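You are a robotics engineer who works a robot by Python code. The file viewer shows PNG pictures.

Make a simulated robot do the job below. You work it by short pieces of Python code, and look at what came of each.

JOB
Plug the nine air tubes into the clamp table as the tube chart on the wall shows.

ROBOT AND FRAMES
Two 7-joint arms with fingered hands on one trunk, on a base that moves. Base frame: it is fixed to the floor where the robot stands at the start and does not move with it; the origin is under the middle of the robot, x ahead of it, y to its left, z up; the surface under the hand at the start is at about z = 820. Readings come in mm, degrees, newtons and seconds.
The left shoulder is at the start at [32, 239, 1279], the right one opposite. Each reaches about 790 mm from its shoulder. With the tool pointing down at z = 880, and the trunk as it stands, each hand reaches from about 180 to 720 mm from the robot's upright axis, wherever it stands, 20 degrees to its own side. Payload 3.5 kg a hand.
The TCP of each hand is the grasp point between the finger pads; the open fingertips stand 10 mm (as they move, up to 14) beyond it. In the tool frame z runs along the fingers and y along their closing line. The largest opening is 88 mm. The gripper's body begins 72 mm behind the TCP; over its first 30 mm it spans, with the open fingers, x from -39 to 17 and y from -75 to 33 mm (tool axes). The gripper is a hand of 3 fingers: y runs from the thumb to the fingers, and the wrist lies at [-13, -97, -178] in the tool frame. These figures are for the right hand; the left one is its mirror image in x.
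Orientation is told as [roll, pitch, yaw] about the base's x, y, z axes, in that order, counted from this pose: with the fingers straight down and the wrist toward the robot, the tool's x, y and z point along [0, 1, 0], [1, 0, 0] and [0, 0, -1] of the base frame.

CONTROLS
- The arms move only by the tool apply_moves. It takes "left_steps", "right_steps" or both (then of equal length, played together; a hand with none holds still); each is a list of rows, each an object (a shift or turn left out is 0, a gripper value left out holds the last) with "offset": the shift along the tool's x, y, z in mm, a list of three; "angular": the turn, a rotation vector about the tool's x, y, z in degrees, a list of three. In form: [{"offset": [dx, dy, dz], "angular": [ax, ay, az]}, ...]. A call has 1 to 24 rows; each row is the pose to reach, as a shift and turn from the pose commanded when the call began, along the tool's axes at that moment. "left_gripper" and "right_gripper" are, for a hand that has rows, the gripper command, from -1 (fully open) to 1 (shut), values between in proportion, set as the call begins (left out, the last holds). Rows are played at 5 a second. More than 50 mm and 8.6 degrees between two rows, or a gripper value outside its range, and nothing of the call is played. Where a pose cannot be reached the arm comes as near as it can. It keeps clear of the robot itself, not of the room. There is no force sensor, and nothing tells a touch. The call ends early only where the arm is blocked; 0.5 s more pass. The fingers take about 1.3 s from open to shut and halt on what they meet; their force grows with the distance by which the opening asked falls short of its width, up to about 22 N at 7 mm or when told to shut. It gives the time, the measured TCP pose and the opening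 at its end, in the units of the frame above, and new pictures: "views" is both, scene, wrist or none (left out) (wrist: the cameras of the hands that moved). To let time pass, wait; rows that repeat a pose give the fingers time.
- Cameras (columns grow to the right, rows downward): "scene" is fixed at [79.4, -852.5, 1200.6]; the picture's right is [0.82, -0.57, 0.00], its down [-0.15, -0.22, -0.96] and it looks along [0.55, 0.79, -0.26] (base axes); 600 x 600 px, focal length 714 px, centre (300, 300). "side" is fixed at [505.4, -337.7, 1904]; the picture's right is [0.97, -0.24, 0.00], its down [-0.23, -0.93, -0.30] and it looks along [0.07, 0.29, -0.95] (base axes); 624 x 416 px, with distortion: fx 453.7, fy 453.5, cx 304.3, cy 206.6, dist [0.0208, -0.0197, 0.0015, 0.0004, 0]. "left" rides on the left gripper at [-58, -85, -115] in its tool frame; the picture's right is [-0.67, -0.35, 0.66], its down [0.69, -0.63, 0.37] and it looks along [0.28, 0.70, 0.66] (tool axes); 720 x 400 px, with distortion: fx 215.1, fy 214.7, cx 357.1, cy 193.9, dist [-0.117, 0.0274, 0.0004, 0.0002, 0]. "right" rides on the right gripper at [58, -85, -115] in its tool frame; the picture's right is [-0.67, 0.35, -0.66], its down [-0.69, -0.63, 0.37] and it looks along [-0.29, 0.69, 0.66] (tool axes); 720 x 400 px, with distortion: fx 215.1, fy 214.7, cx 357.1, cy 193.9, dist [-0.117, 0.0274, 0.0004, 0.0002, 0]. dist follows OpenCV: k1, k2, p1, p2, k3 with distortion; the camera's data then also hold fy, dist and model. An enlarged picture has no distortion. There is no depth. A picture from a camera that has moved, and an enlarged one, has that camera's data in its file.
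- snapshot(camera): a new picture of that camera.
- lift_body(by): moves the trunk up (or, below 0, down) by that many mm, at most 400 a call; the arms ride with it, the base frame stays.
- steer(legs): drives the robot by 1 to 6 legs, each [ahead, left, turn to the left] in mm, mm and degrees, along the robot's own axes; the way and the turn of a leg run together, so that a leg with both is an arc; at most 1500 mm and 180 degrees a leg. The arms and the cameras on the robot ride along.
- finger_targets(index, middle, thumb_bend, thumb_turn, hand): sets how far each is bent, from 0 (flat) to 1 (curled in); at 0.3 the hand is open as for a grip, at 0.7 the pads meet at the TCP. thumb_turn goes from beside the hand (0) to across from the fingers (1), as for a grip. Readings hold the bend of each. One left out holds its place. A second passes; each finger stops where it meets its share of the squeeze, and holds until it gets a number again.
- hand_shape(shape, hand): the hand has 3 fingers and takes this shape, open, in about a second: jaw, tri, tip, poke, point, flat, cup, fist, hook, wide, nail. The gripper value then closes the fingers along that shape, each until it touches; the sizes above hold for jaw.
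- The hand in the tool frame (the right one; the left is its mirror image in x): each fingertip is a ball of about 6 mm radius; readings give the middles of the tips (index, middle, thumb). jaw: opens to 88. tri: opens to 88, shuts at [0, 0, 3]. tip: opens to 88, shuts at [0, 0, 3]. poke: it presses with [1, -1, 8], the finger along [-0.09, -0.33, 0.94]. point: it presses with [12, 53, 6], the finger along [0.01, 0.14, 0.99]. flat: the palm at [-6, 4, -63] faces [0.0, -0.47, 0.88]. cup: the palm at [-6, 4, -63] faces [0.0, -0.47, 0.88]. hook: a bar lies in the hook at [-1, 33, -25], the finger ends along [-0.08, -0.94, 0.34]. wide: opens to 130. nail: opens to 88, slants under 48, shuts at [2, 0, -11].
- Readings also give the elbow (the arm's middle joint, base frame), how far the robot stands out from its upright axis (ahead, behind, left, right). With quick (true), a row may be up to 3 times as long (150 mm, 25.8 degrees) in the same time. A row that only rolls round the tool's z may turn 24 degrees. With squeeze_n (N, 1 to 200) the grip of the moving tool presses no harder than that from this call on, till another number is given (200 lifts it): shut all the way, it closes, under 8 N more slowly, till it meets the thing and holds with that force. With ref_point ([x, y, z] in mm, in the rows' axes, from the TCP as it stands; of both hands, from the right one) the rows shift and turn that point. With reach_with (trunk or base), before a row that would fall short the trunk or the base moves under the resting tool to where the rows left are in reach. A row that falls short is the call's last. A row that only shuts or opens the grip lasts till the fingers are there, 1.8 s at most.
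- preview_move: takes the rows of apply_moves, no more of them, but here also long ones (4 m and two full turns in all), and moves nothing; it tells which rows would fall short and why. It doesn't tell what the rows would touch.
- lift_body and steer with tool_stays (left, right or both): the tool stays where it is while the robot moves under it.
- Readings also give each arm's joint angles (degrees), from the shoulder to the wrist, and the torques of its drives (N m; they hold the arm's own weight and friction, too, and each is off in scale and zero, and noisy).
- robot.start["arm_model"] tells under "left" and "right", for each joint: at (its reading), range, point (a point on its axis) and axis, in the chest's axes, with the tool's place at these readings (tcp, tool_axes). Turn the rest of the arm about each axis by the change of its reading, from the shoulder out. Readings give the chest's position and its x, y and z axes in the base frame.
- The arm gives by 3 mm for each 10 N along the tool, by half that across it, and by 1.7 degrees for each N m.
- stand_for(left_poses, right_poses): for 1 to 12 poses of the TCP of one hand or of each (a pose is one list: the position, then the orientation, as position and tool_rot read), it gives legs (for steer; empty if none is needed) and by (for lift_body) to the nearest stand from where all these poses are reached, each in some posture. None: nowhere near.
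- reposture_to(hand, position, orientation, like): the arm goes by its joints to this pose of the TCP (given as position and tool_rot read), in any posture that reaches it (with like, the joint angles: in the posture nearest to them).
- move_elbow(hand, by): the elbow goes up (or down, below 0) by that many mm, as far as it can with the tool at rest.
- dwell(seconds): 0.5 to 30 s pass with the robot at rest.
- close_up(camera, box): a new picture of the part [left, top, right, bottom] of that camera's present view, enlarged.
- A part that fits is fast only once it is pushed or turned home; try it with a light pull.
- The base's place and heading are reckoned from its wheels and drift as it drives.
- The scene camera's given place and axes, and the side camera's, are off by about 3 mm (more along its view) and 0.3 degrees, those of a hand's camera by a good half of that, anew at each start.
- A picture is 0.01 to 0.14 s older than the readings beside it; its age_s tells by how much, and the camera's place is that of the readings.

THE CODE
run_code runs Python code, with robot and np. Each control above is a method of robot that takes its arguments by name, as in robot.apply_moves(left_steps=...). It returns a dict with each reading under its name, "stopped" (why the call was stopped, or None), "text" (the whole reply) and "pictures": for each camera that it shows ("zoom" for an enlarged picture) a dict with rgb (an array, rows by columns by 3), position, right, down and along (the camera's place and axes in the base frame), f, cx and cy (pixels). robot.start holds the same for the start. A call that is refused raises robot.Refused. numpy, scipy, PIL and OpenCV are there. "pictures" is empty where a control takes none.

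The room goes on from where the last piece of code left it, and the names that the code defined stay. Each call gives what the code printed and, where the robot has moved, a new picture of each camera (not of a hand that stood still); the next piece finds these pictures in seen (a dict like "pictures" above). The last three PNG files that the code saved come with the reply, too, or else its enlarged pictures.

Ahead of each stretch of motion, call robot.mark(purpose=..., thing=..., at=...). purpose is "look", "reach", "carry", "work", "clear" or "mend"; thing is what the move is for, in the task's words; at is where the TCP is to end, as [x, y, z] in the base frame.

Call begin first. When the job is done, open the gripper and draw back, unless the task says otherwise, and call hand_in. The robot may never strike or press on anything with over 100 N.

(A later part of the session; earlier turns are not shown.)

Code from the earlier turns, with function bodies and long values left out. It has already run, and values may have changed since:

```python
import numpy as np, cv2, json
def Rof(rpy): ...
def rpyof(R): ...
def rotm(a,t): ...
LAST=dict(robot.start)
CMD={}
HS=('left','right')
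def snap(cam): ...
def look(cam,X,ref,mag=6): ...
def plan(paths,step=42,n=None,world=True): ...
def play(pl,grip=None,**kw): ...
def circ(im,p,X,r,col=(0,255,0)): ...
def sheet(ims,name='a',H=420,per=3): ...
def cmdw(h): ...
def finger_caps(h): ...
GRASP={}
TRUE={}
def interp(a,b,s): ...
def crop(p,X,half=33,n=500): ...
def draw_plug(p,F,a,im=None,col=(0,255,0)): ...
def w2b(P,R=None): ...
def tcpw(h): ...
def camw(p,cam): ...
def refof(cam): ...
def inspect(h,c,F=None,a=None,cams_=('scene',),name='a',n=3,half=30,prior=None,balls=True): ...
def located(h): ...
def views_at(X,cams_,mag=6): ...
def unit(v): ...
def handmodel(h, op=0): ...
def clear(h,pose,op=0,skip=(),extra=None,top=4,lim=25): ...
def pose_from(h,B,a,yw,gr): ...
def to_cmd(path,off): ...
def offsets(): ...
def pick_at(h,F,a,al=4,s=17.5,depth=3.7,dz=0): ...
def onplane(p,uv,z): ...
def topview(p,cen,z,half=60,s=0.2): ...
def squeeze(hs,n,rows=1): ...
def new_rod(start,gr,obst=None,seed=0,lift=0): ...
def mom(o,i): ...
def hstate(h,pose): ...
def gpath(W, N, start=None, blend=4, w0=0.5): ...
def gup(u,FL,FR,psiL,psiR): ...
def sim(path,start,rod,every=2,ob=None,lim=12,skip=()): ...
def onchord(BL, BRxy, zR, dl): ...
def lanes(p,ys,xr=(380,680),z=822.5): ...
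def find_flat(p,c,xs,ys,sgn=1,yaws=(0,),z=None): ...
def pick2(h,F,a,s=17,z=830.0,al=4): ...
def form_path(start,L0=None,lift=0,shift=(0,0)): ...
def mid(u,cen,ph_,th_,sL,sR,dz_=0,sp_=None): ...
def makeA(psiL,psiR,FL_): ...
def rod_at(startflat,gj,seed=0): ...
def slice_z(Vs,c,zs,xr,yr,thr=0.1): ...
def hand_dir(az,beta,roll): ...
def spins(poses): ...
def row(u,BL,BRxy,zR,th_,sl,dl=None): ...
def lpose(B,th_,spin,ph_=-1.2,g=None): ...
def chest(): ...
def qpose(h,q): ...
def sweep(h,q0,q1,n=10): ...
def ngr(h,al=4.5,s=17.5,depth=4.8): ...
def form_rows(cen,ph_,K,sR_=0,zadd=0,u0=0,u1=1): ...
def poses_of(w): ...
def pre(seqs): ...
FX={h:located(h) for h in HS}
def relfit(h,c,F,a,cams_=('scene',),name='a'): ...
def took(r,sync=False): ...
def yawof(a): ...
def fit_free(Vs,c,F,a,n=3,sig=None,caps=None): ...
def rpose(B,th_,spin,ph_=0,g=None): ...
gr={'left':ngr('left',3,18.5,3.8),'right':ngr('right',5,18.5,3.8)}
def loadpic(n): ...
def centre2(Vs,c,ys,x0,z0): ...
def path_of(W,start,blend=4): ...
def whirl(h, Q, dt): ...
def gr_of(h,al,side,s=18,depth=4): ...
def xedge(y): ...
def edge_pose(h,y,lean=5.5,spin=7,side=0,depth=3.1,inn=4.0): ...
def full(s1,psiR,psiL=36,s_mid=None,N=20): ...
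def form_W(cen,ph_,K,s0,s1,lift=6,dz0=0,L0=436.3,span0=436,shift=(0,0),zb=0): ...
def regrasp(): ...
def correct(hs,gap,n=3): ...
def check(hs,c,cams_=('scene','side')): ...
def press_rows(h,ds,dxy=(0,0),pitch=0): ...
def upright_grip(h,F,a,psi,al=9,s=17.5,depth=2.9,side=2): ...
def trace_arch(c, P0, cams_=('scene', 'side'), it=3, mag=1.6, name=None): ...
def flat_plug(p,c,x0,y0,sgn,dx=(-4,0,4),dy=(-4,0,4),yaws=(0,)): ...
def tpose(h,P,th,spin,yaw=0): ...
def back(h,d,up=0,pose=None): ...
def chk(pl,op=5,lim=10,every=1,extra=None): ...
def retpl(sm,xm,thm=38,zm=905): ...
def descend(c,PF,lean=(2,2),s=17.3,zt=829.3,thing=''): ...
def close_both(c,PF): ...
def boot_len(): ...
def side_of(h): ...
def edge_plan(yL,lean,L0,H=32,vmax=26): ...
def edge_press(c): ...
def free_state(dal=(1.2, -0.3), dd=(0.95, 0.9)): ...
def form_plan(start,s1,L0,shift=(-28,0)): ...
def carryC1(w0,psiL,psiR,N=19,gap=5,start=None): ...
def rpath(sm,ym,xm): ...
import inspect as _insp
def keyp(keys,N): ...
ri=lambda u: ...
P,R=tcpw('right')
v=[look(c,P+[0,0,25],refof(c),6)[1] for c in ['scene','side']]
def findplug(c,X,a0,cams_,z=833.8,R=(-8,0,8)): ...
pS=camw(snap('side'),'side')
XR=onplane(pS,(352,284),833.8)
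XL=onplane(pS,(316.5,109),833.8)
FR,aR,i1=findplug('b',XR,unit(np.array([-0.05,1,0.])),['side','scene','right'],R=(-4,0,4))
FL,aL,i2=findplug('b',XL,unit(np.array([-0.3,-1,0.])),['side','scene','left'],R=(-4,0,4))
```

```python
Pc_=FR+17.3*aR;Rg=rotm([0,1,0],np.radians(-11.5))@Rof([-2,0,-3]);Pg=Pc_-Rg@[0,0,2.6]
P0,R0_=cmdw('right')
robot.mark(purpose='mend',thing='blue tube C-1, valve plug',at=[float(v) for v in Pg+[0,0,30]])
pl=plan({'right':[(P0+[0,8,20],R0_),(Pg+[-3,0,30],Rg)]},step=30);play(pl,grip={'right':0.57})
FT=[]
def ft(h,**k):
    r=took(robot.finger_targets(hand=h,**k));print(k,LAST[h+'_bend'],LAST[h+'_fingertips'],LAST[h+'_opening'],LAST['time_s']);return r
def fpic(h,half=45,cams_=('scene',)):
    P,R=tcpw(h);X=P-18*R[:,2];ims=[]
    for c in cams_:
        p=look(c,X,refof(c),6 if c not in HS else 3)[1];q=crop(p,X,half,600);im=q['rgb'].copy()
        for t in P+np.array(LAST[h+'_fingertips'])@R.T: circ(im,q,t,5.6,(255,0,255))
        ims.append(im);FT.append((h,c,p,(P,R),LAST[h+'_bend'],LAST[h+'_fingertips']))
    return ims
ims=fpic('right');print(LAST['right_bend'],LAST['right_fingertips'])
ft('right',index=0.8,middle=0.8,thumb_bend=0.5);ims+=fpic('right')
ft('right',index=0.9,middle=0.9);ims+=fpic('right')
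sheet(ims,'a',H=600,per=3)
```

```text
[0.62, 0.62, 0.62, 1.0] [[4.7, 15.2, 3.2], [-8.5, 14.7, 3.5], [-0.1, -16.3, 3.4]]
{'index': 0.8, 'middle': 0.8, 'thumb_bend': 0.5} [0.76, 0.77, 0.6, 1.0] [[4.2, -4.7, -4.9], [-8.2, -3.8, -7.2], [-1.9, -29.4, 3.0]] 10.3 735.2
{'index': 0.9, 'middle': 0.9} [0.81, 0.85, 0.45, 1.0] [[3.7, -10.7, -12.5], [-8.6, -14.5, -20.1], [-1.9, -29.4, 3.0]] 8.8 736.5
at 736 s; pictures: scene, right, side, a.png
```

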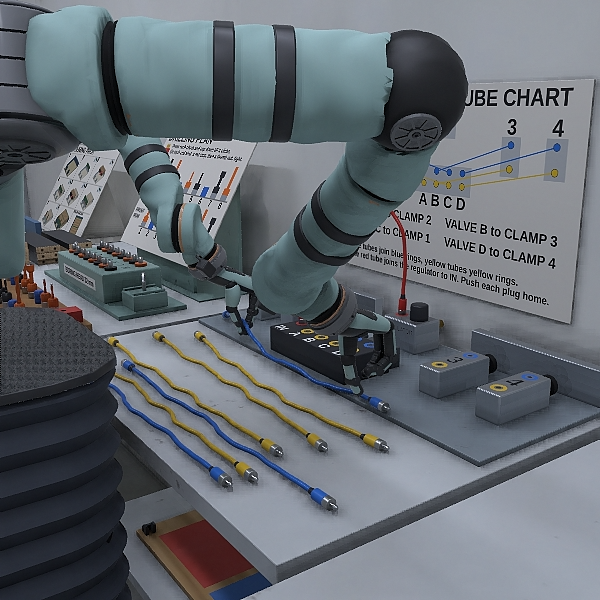

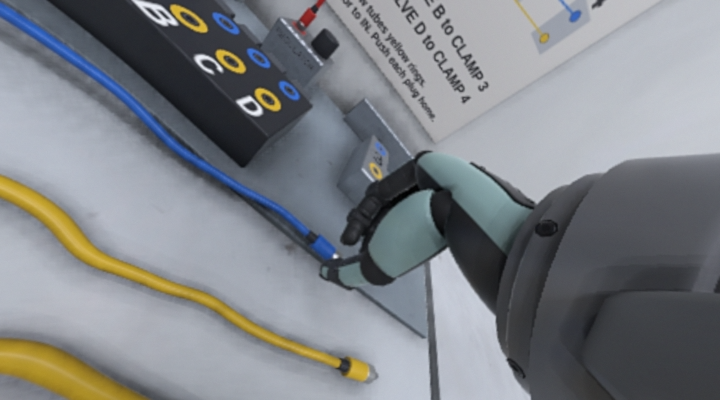

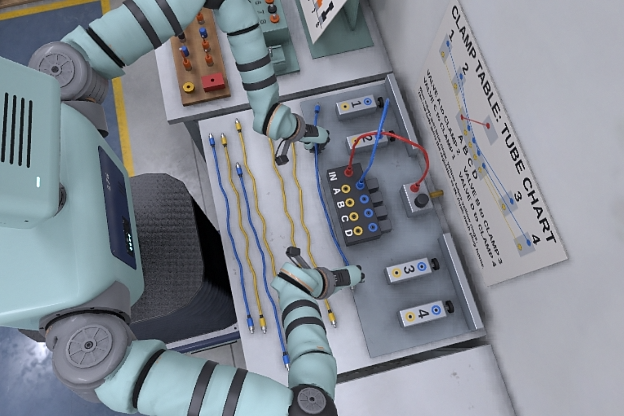

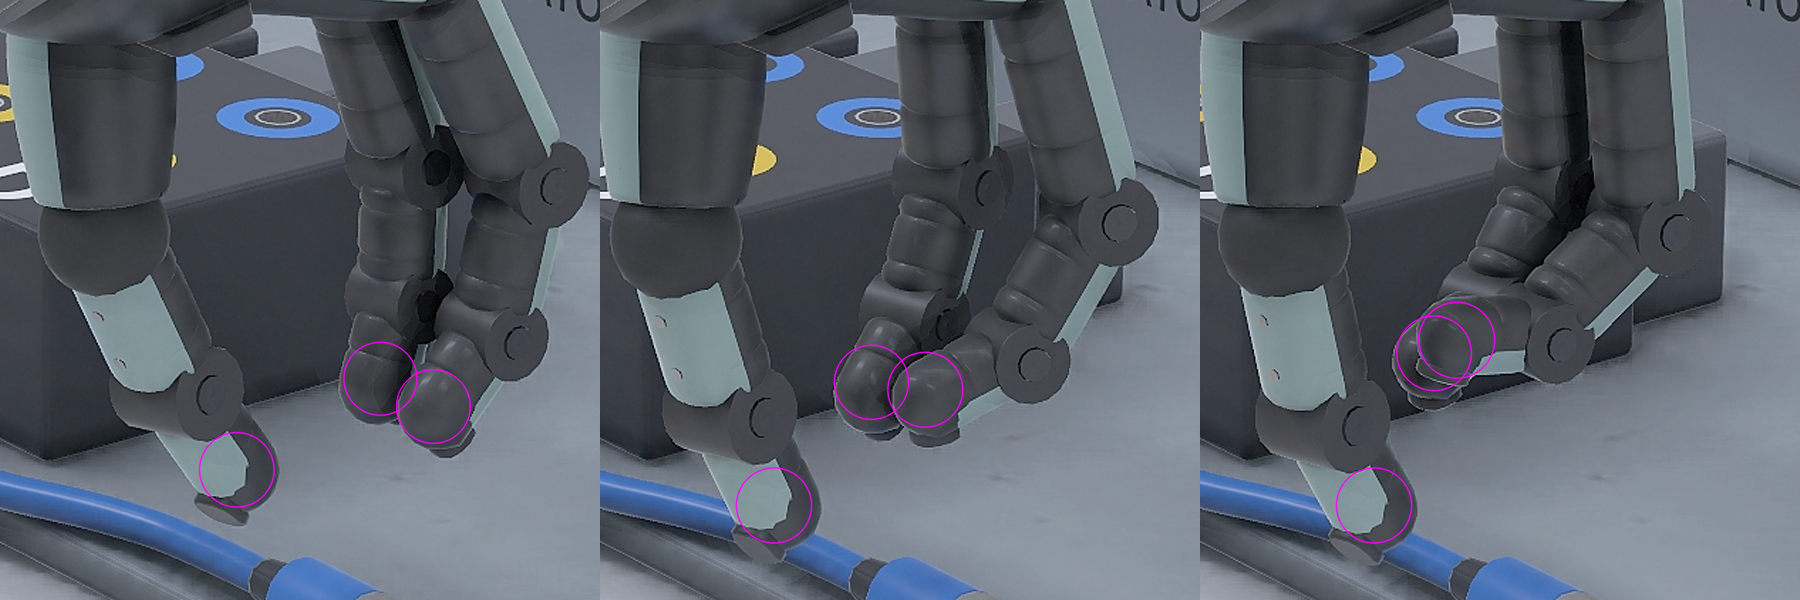

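```python
ims=[]
ft('right',index=0.5,middle=0.5,thumb_bend=0.8);ims+=fpic('right')
ft('right',thumb_bend=0.9);ims+=fpic('right')
sheet(ims,'a',H=700,per=3)
```

```text
{'index': 0.5, 'middle': 0.5, 'thumb_bend': 0.8} [0.71, 0.74, 0.73, 1.0] [[5.2, 7.8, -1.0], [-8.8, 2.9, -5.3], [2.0, -0.8, -0.3]] 0.0 737.8
{'thumb_bend': 0.9} [0.5, 0.52, 0.94, 0.83] [[5.5, 28.2, 3.2], [-9.0, 25.4, 3.2], [7.2, 21.1, -12.7]] 2.9 739.1
at 739 s; pictures: scene, right, side, a.png
```

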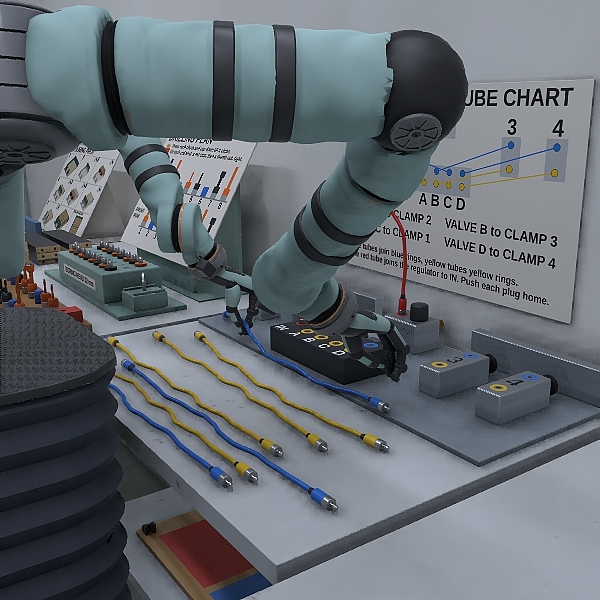

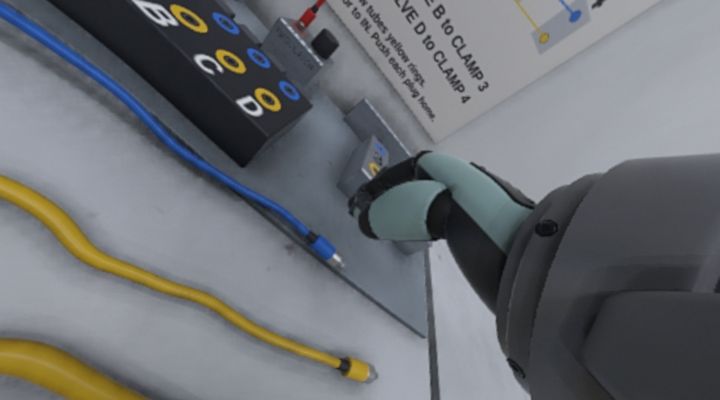

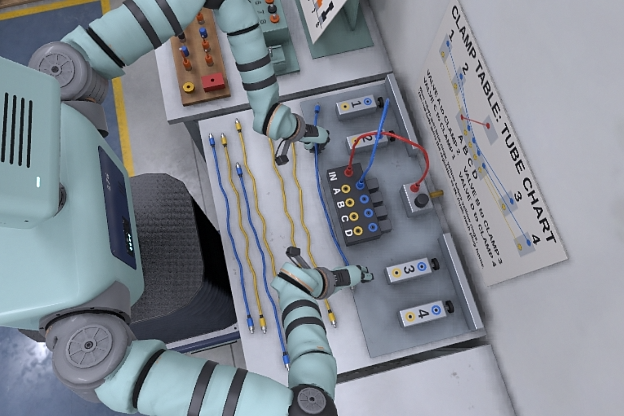

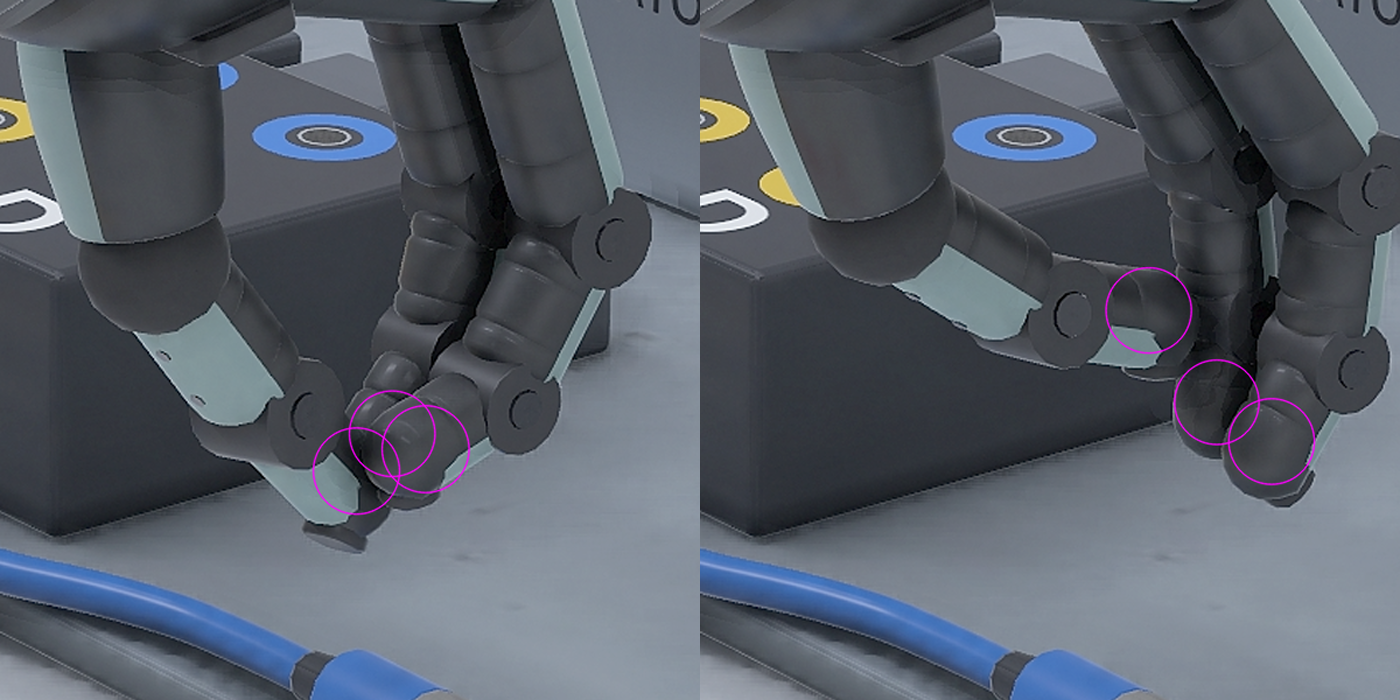

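```python
h='right'
play({h:[CMD[h]]*2},grip={h:0.57})
print(LAST['right_fingertips'],LAST['right_bend'])
FR,aR,d=relfit('right','b',FR,aR,cams_=('scene','side'),name='a')
```

```text
[[4.9, 16.1, 3.5], [-8.9, 16.3, 4.0], [-0.8, -15.8, 1.4]] [0.61, 0.61, 0.61, 1.0]
  right score 65/76 s17.5 in tool [-0.6 -3.9 31.9] a [1.   0.03 0.01] tcp [ 641.89 -215.23  866.25]
at 740 s; pictures: scene, right, side, a.png
```

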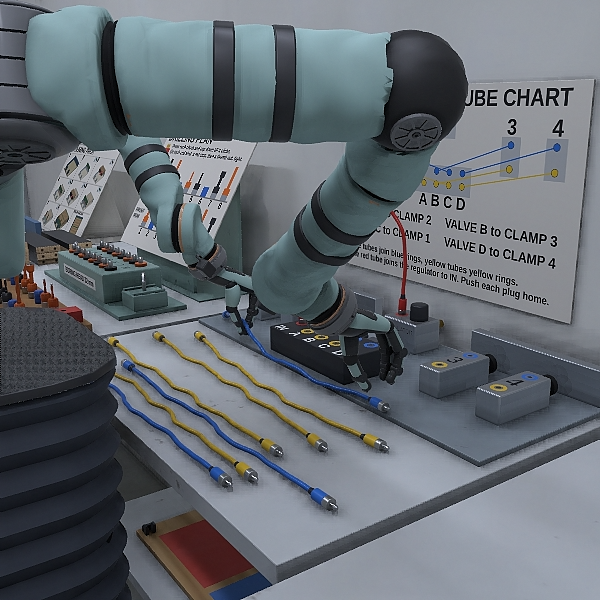

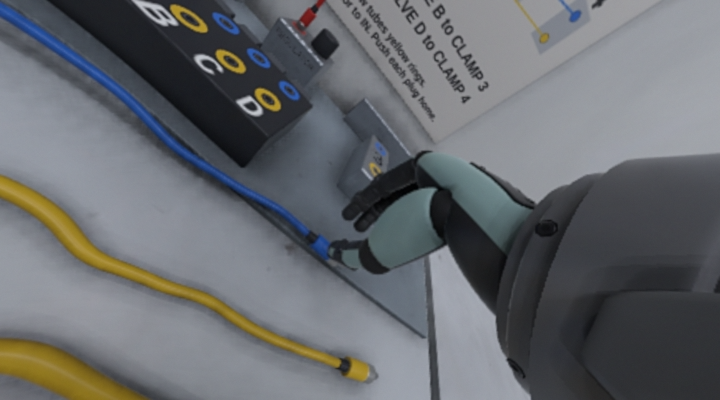

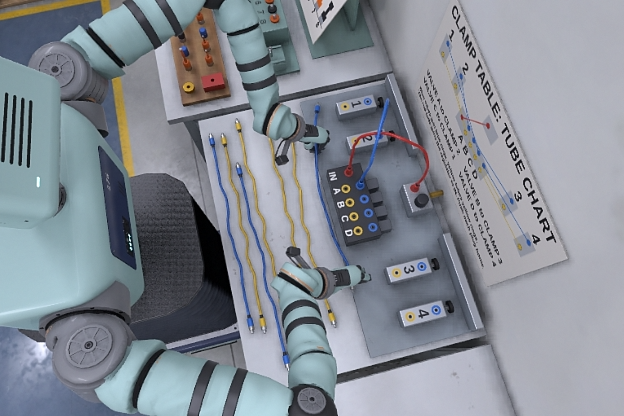

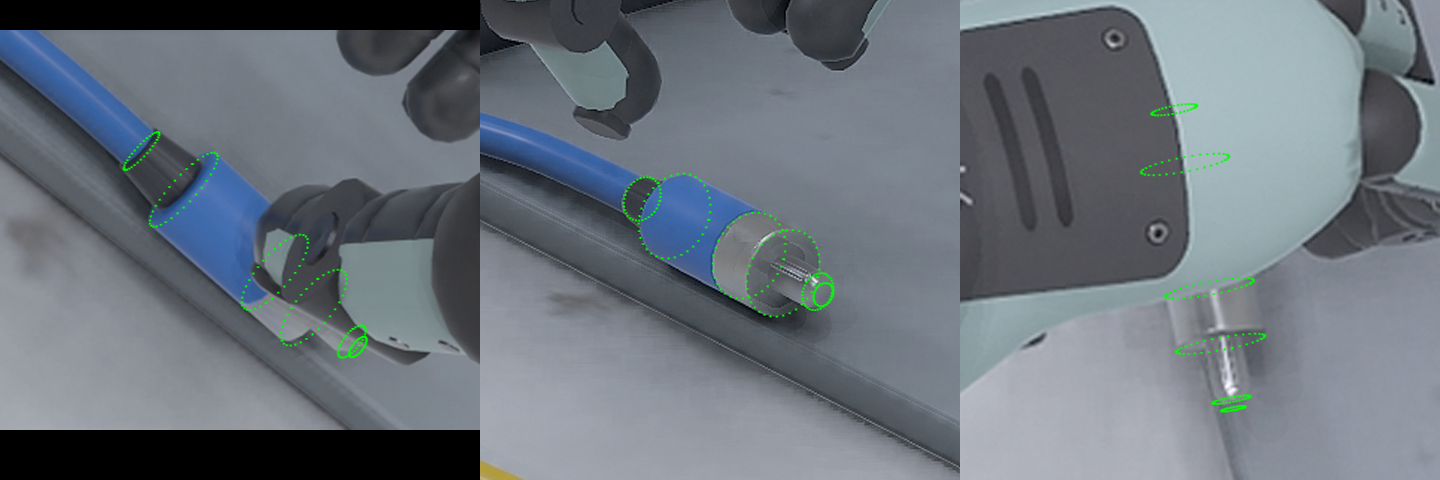

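```python
def edge_pick(h,F,a,al=5,spin=11.5,s=17.3,depth=2.8,side=2):
    sg=1 if h=='left' else -1;g=gr_of(h,al,side,s,depth);y0=rotm([0,1,0],np.radians(-spin))@np.array([1.,0,0])
    return pose_from(h,F+34*a,a,y0,g)
Pg,Rg=edge_pick('right',FR,aR,al=5,depth=3.3,side=1.5);print(Pg,rpyof(Rg),Rg.T@(FR+17.3*aR-Pg),Rg.T@aR,clear('right',(Pg,Rg),op=5))
```

```text
[ 644.31 -216.56  837.61] [ -7.16 -11.62  -2.91] [-0.07 -0.7   3.31] [ 1.    0.03 -0.09] [(0.9, 'index', 'plate'), (2.6, 'middle', 'plate'), (3.7, 'thumb', 'table'), (8.8, 'index', 'table')]
at 740 s; pictures: none, as the robot has not moved
```

```python
def go_down(TG,us=(0.25,0.6,0.87,1),k=2.0):
    rows={};o=offsets()
    for h,(Pg,Rg) in TG.items():
        ox=np.r_[np.clip(o[h][0][:2],-2,2)*0.8,np.clip(o[h][0][2],-1,1)*0.8];P0,R0_=cmdw(h);Pg=Pg+ox;H=P0[2]-Pg[2]
        rows[h]=[w2b(np.r_[P0[:2]+(Pg-P0)[:2]*min(1,u*k),Pg[2]+H*(1-u)],interp((P0,R0_),(P0,Rg),min(1,u*k))[1]) for u in us]
    return play(rows)
robot.mark(purpose='mend',thing='blue tube C-1, valve plug',at=[float(v) for v in Pg])
go_down({'right':(Pg,Rg)})
FR,aR,d=relfit('right','b',FR,aR,cams_=('scene',),name='a')
if abs(d[1])<2.5 and abs(d[0])<1.7:
    squeeze(['right'],4)
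    FR,aR=inspect('right','b',FR,aR,name='a')
```

```text
right score 57/64 s17.5 in tool [ 0.3 -0.2  3.7] a [ 1.    0.03 -0.08] tcp [ 644.15 -216.14  837.69]
 squeeze 4 right open 7.5 tips [[4.9, 9.3, 4.1], [-9.0, 9.5, 3.0], [-0.3, -11.5, 3.0]] pos [644.2, -216.3, 837.6] [('right_bend', [0.66, 0.66, 0.66, 1.0])] time_s: 742.2
  pnp right 4 d [-0.23  0.87  0.49  0.1   0.   -0.01] rms 0.32
  right score 48/52 {'right': 29, 'scene': 23} off [ 0.03 -0.03 -0.01  0.04] sd [0.22 0.22 0.19 0.24 0.19]
    F [ 643.48 -233.81  834.9 ] a [ 0.06  1.   -0.05] | s at TCP 17.3 yz [-0.63  3.48] alpha 4.4 side 0.1
at 742 s; pictures: scene, right, side, a.png
```

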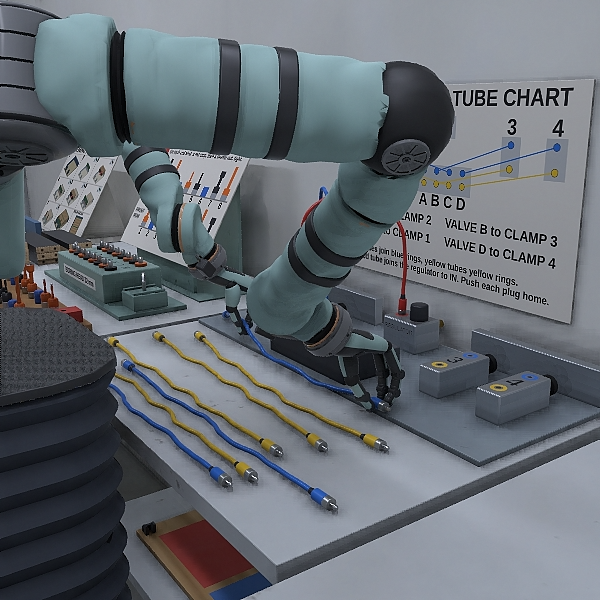

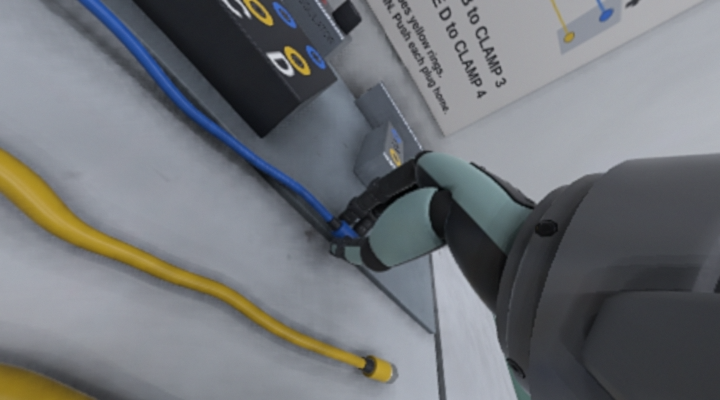

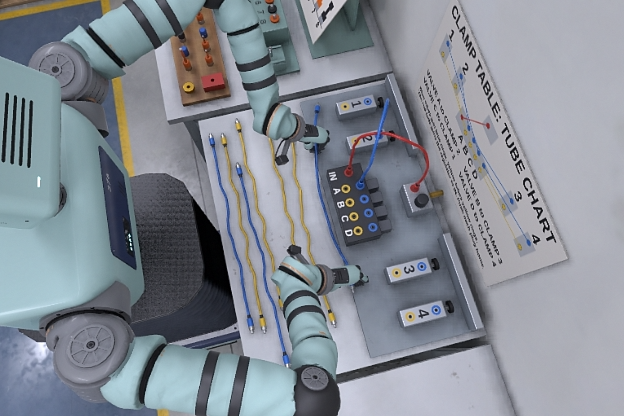

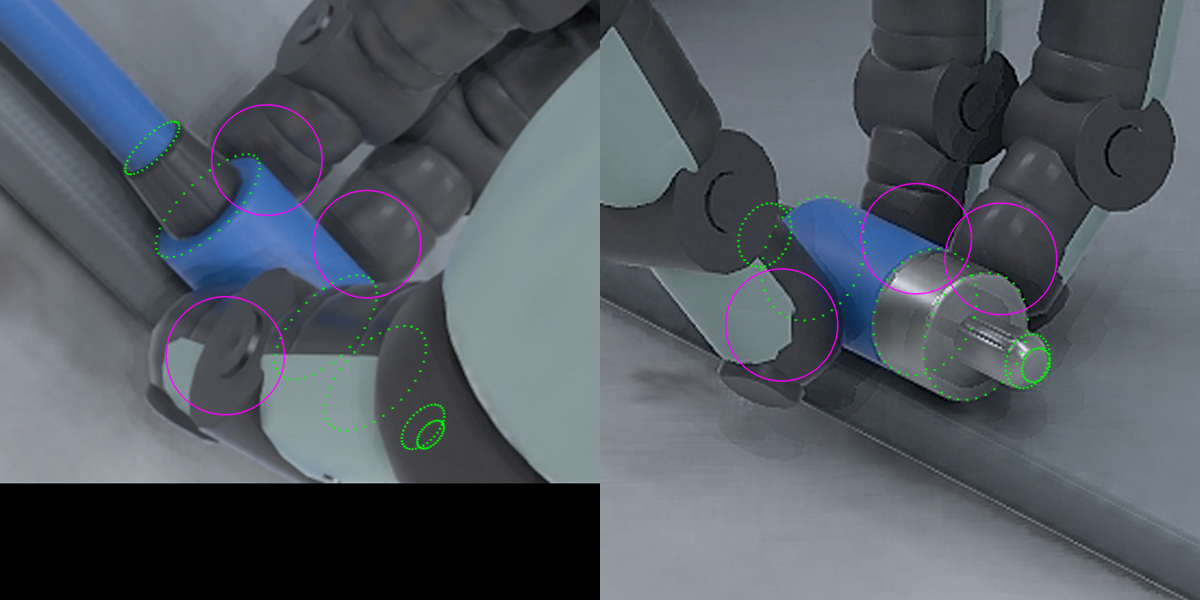

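```python
P0,R0_=cmdw('left');Pr,Rr=cmdw('right')
robot.mark(purpose='mend',thing='blue tube C-1, clamp plug',at=[676.,235.,858.])
play({'left':[w2b(P0+[3,0,-3],R0_),w2b(P0+[5,0,-6],R0_)],'right':[w2b(Pr+[0,0,1.5],Rr),w2b(Pr+[0,0,3],Rr)]},squeeze_n=4)
inspect('right','b',name=None)
P1,R1=cmdw('left')
play({'left':[w2b(P1,R1),w2b(P1,R1),w2b(P1+[0,2,8],R1),w2b(P1+[2,16,19],R1),w2b(P1+[8,45,21],rotm([0,0,1],np.radians(-4))@R1),w2b(P1+[16,80,20],rotm([0,0,1],np.radians(-10))@R1),w2b(P1+[22,105,19],rotm([0,0,1],np.radians(-14))@R1),w2b(P1+[24,113,18],rotm([0,0,1],np.radians(-15))@R1)]},grip={'left':0.57})
print(LAST['time_s'],LAST['right_opening'],LAST['right_fingertips'])
inspect('right','b',name='a')
```

```text
pnp right 5 d [-0.55 -0.06 -0.47  0.06  0.02 -0.01] rms 0.37
  right score 51/54 {'right': 29, 'scene': 25} off [ 0.04 -0.04 -0.02  0.06] sd [0.22 0.21 0.19 0.23 0.19]
    F [ 643.06 -234.01  837.4 ] a [ 0.06  1.   -0.04] | s at TCP 17.2 yz [-0.58  3.65] alpha 4.7 side 0.1
746.6 7.5 [[4.9, 9.3, 4.1], [-9.0, 9.5, 3.0], [-0.3, -11.5, 3.0]]
  pnp right 5 d [-0.17  1.16 -0.03  0.05  0.01 -0.01] rms 0.37
  right score 50/54 {'right': 29, 'scene': 25} off [ 0.02 -0.03  0.    0.03] sd [0.22 0.21 0.19 0.23 0.19]
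    F [ 643.25 -233.39  837.94] a [ 0.06  1.   -0.05] | s at TCP 17.2 yz [-0.63  3.67] alpha 4.6 side 0.3
at 747 s; pictures: scene, right, left, side, a.png
```

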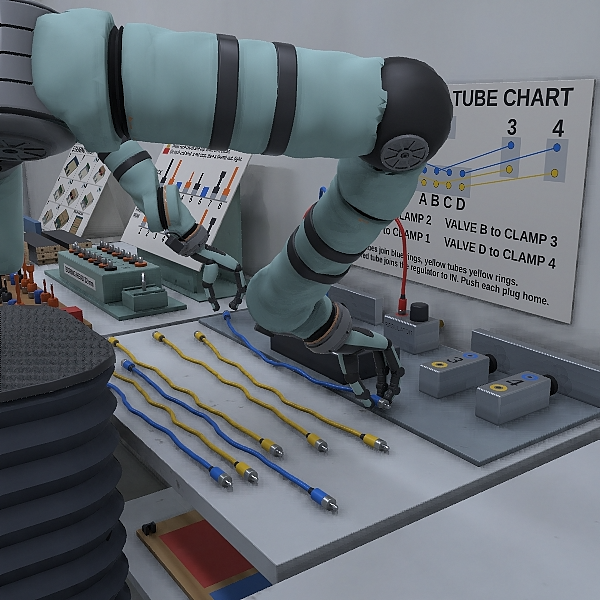

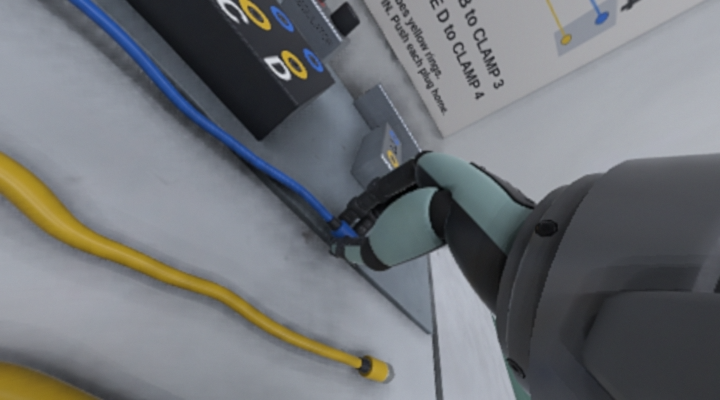

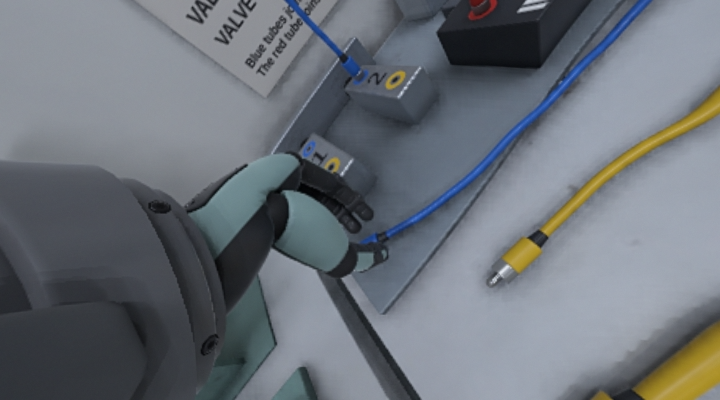

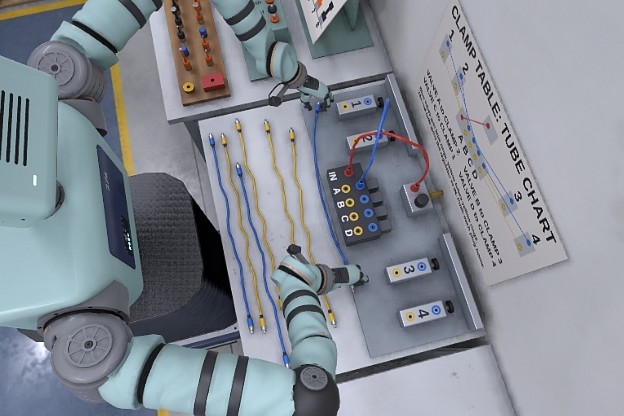

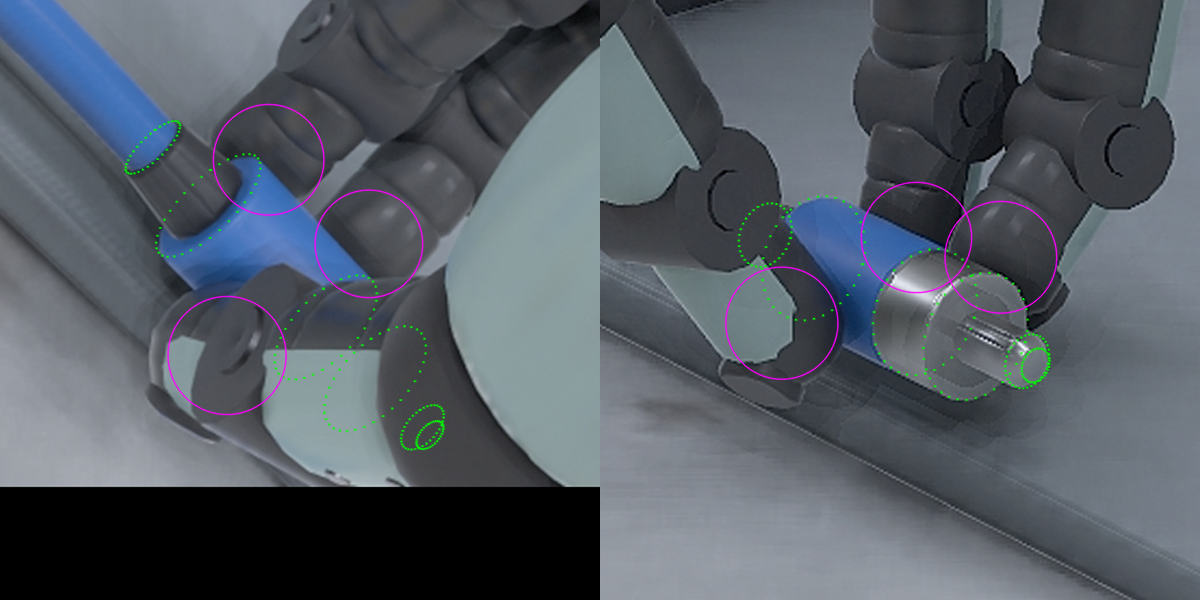

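```python
FX['left']=located('left')
pS=camw(snap('side'),'side')
Vs=views_at(np.array([678,243,833.8]),['left','scene','side'],6);best=None
for dx in (-8,-4,0,4,8):
    for yw in (10,20):
        a0=np.array([-np.sin(np.radians(yw)),-np.cos(np.radians(yw)),0])
        try: F,a,s_,n_=fit_free(Vs,'b',np.array([685+dx,257,833.8]),a0,n=1,caps=finger_caps('left'))
        except Exception: continue
        if best is None or s_>best[2]: best=(F,a,s_,n_)
print(best)
FL,aL,d=relfit('left','b',best[0],best[1],cams_=('scene','side'),name='a');print(FL,aL)
```

```text
(array([691.67, 259.85, 833.72]), array([-0.43, -0.9 ,  0.  ]), np.float64(74.34058252455246), 102)
  left score 75/104 s17.5 in tool [12.4  6.1 24.2] a [-0.98 -0.19  0.03] tcp [675.35 234.52 858.47]
[691.68 259.84 833.72] [-0.43 -0.9   0.01]
at 747 s; pictures: a.png
```

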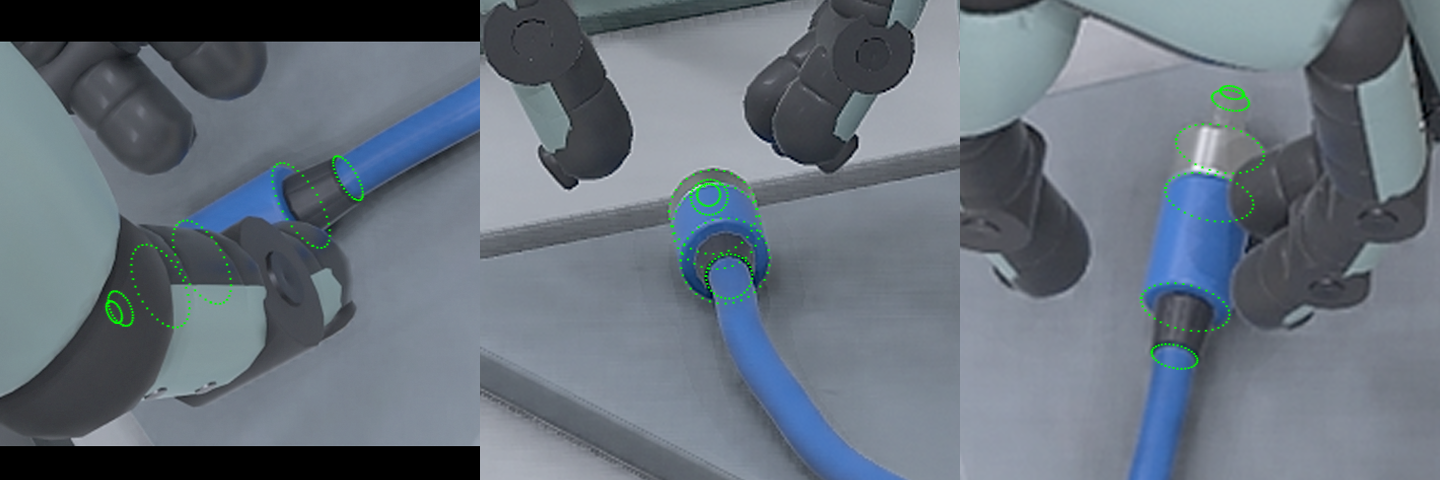

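```python
Pg,Rg=pick2('left',FL,unit(aL*[1,1,0]),s=17.3,z=837.3,al=2);print(Pg,rpyof(Rg),clear('left',(Pg,Rg),op=5))
robot.mark(purpose='mend',thing='blue tube C-1, clamp plug',at=[float(v) for v in Pg])
go_down({'left':(Pg,Rg)},us=(0.12,0.3,0.6,0.87,1),k=2.6)
FL,aL,d=relfit('left','b',FL,aL,cams_=('scene',),name='a')
if abs(d[1])<2.7 and abs(d[0])<1.7:
    squeeze(['left'],5)
    FL,aL=inspect('left','b',FL,aL,name='a')
```

```text
[684.42 243.98 837.3 ] [  2.     0.   -25.58] [(-2.3, 'index', 'plate'), (-1.8, 'middle', 'plate'), (-1.1, 'thumb', 'plate'), (5.6, 'index', 'table')]
  left score 61/78 s17.5 in tool [ 0.2 -0.3  4. ] a [-1.   -0.01 -0.04] tcp [684.16 243.8  837.84]
 squeeze 5 left open 8.7 tips [[-4.1, 10.5, 3.6], [9.6, 10.4, 3.3], [0.7, -12.1, 2.6]] pos [683.2, 242.2, 838.3] [('left_bend', [0.66, 0.66, 0.65, 1.0])] time_s: 748.6
  pnp left 2 d [ 0.6   1.36  0.68 -0.02 -0.01  0.04] rms 0.18
  left score 54/64 {'left': 28, 'scene': 36} off [-0.19 -0.16 -0.01  0.02] sd [0.36 0.54 0.28 0.12 0.13]
    F [691.43 259.87 833.82] a [-0.44 -0.9  -0.  ] | s at TCP 18.0 yz [-1.73  4.55] alpha 1.7 side -0.6
at 749 s; pictures: scene, left, side, a.png
```

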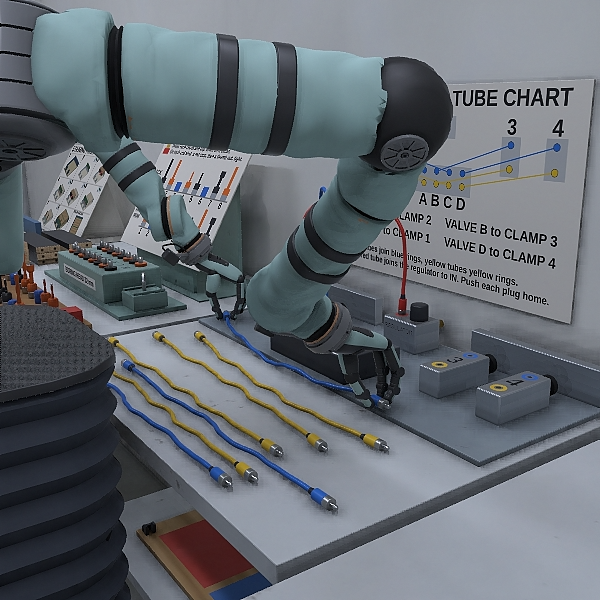

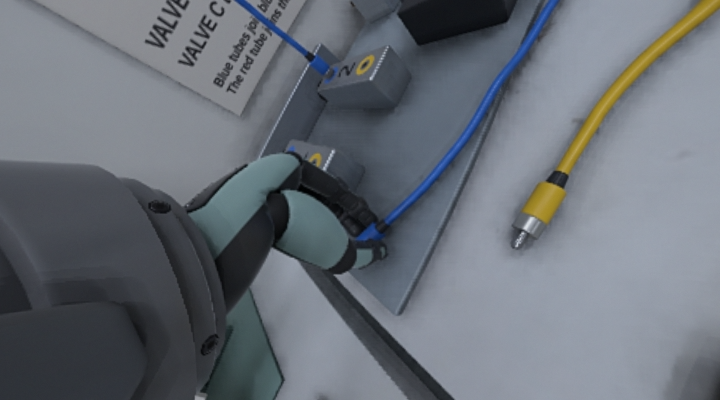

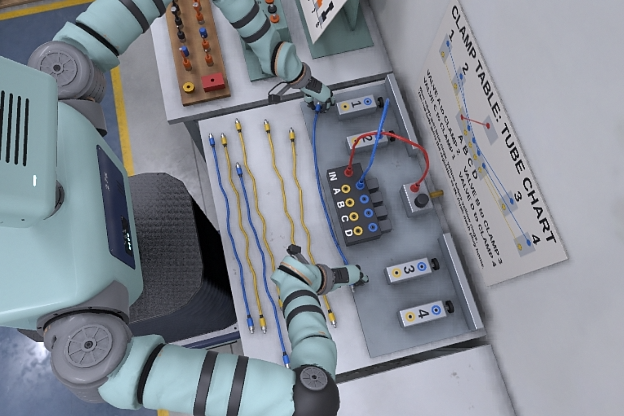

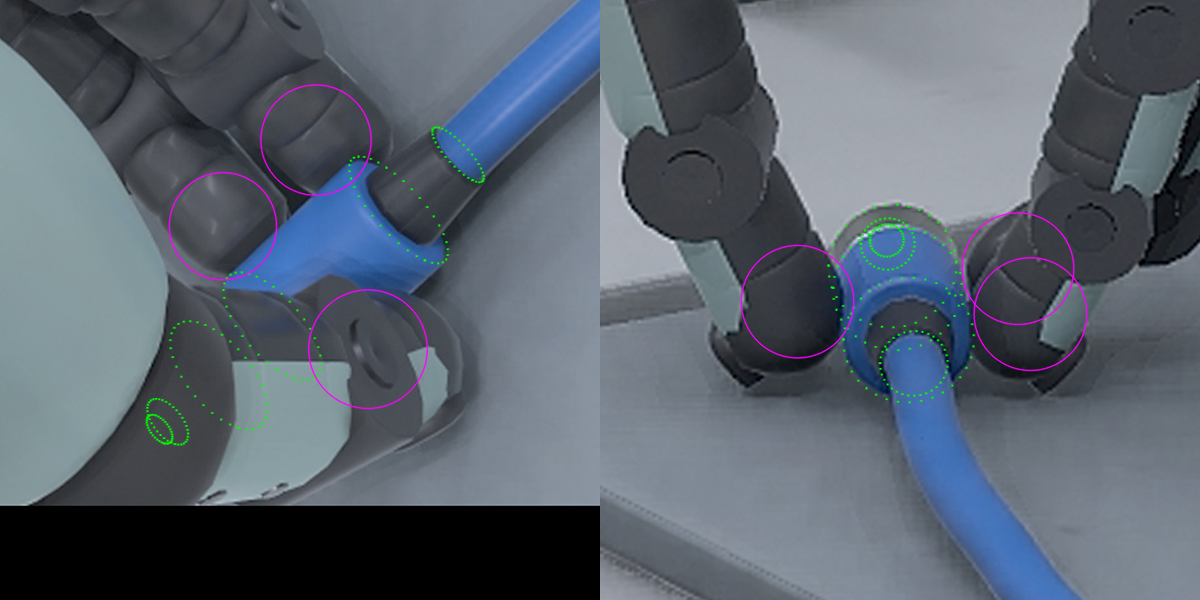

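```python
for h in HS: gr[h]=GRASP[h]
BR=hstate('right',TRUE['right'])[0]
E={}
E['left']=edge_pose('left',0,lean=6,spin=11.5,side=1,depth=2.1,inn=3.3);y=BR[1]+434.5-hstate('left',E['left'])[0][1];E['left']=edge_pose('left',y,lean=6,spin=11.5,side=1,depth=2.1,inn=3.3)
print(BR,E['left'][0],hstate('left',TRUE['left'])[0])
st=TRUE['left'];B0=hstate('left',st)[0];B1=hstate('left',E['left'])[0];rows=[]
for u,z in ((0,3),(0.12,7),(0.4,9),(0.7,9),(0.92,8),(1,5)):
    R=interp(st,E['left'],u)[1];Bb=B0+(B1-B0)*u;Bb[2]=B0[2]+z;rows.append((Bb-R@(gr['left'][0]+34*gr['left'][1]),R))
rows.append((E['left'][0]+[0,0,3.2],E['left'][1]))
I=np.eye(3);off={'left':(np.array([-.3,-.2,-.5]),I),'right':(np.array([.2,-1,-.5]),I)}
robot.mark(purpose='mend',thing='blue tube C-1, clamp plug to the plate edge',at=[float(v) for v in E['left'][0]])
play(to_cmd({'left':rows},off),squeeze_n=5)
print(LAST['time_s'],LAST['left_opening'],LAST['left_fingertips'])
inspect('left','b',name='a');inspect('right','b',name='b')
```

```text
[ 645.41 -199.5   836.39] [646.7  250.47 835.91] [676.55 229.3  833.68]
750.6 9.7 [[-4.6, 9.7, 3.0], [8.9, 9.8, 3.7], [-0.3, -11.8, 2.0]]
  pnp left 2 d [ 0.29  0.99  0.88 -0.02 -0.01  0.02] rms 0.11
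  left score 55/63 {'left': 28, 'scene': 35} off [-0.05  0.17  0.03 -0.  ] sd [0.45 0.72 0.33 0.18 0.14]
    F [646.45 268.93 835.91] a [ 0.01 -1.   -0.05] | s at TCP 17.8 yz [-0.73  4.51] alpha 2.9 side 0.8
  pnp right 5 d [-0.19  1.07 -0.    0.06  0.01 -0.01] rms 0.27
  right score 49/53 {'right': 29, 'scene': 24} off [ 0.02 -0.03 -0.    0.04] sd [0.22 0.21 0.19 0.24 0.19]
    F [ 643.31 -233.36  838.02] a [ 0.07  1.   -0.04] | s at TCP 17.2 yz [-0.62  3.69] alpha 4.7 side 0.4
at 751 s; pictures: scene, left, side, a.png, b.png
```

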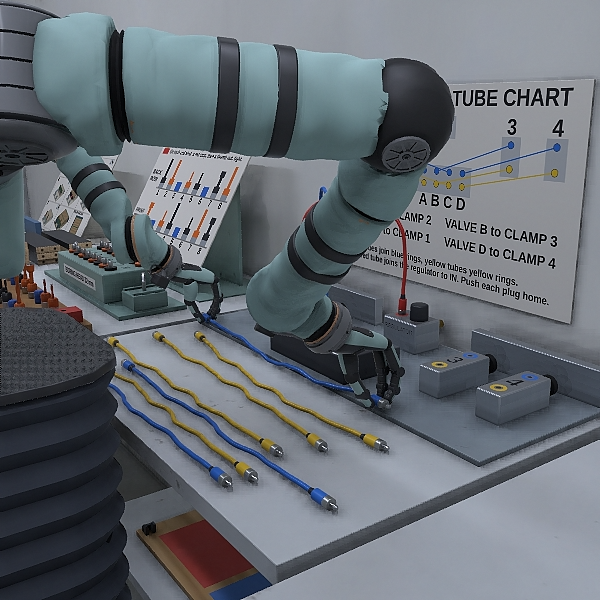

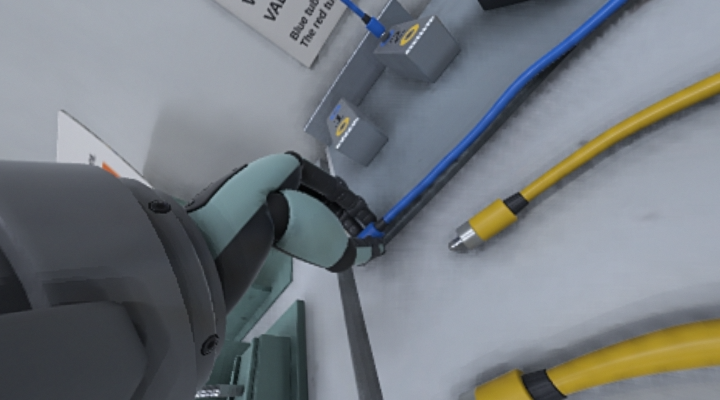

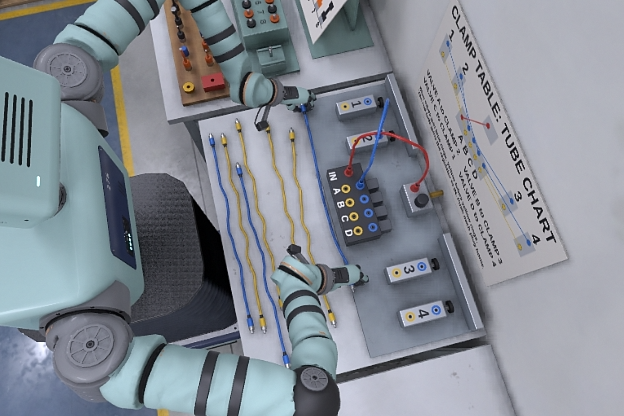

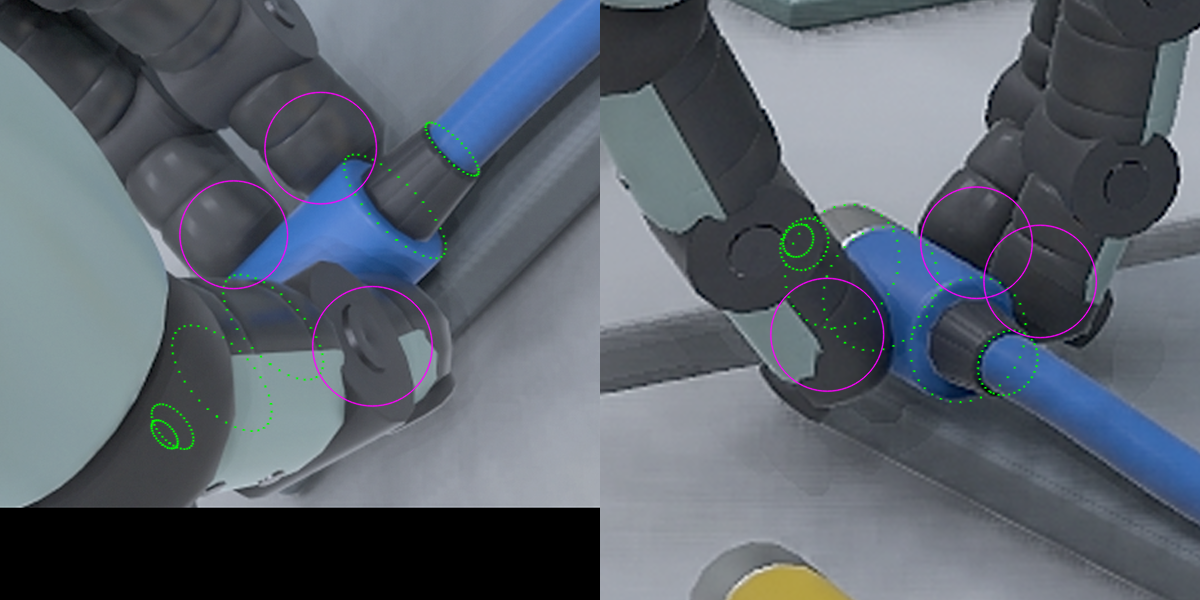

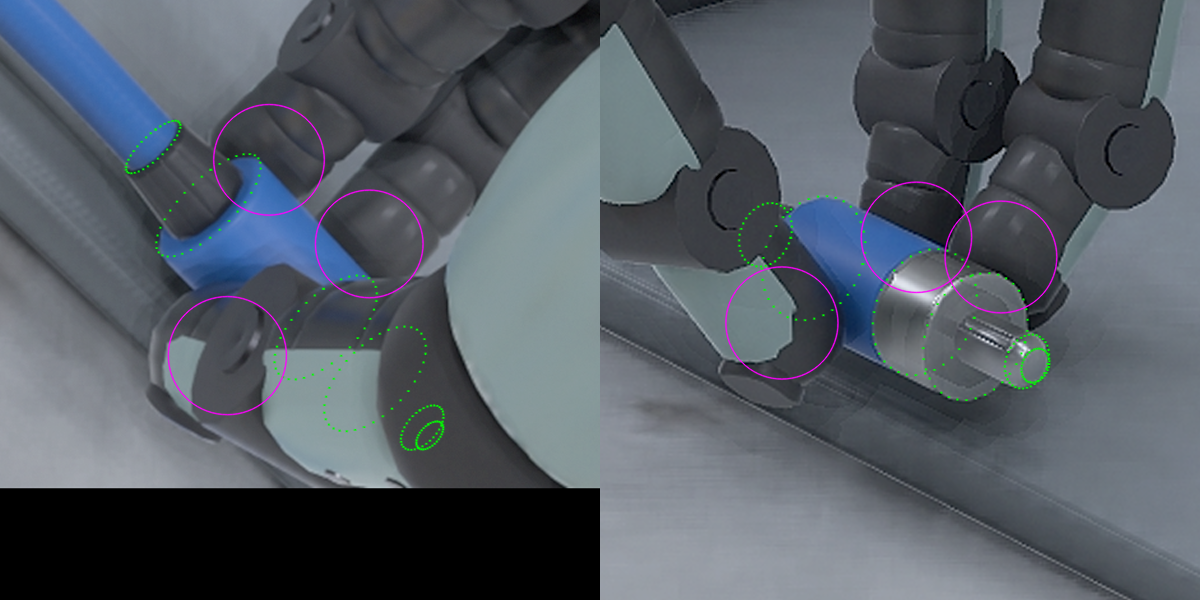

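```python
t0L=np.array(LAST['left_joint torques'])
robot.mark(purpose='work',thing='blue tube C-1, seat the plug in the fingers',at=[float(v) for v in E['left'][0]])
play(to_cmd({'left':[(E['left'][0]+[0,0,d],E['left'][1]) for d in (0,-3,-5,-6,-3,1,4.5)]},off),squeeze_n=5)
print(LAST['time_s'],LAST['left_opening'],LAST['left_fingertips'])
inspect('left','b',name='a')
```

```text
752.5 7.7 [[-4.6, 9.7, 3.0], [8.9, 9.8, 3.7], [0.1, -12.7, 3.7]]
  pnp left 3 d [ 1.4   0.62  1.11 -0.04  0.    0.05] rms 0.35
  left score 52/62 {'left': 28, 'scene': 34} off [ 0.03  0.15  0.02 -0.01] sd [0.44 0.71 0.32 0.17 0.13]
    F [646.16 269.51 836.94] a [-0.02 -1.    0.  ] | s at TCP 18.2 yz [-0.88  3.43] alpha 6.4 side 0.1
at 752 s; pictures: scene, side, a.png
```

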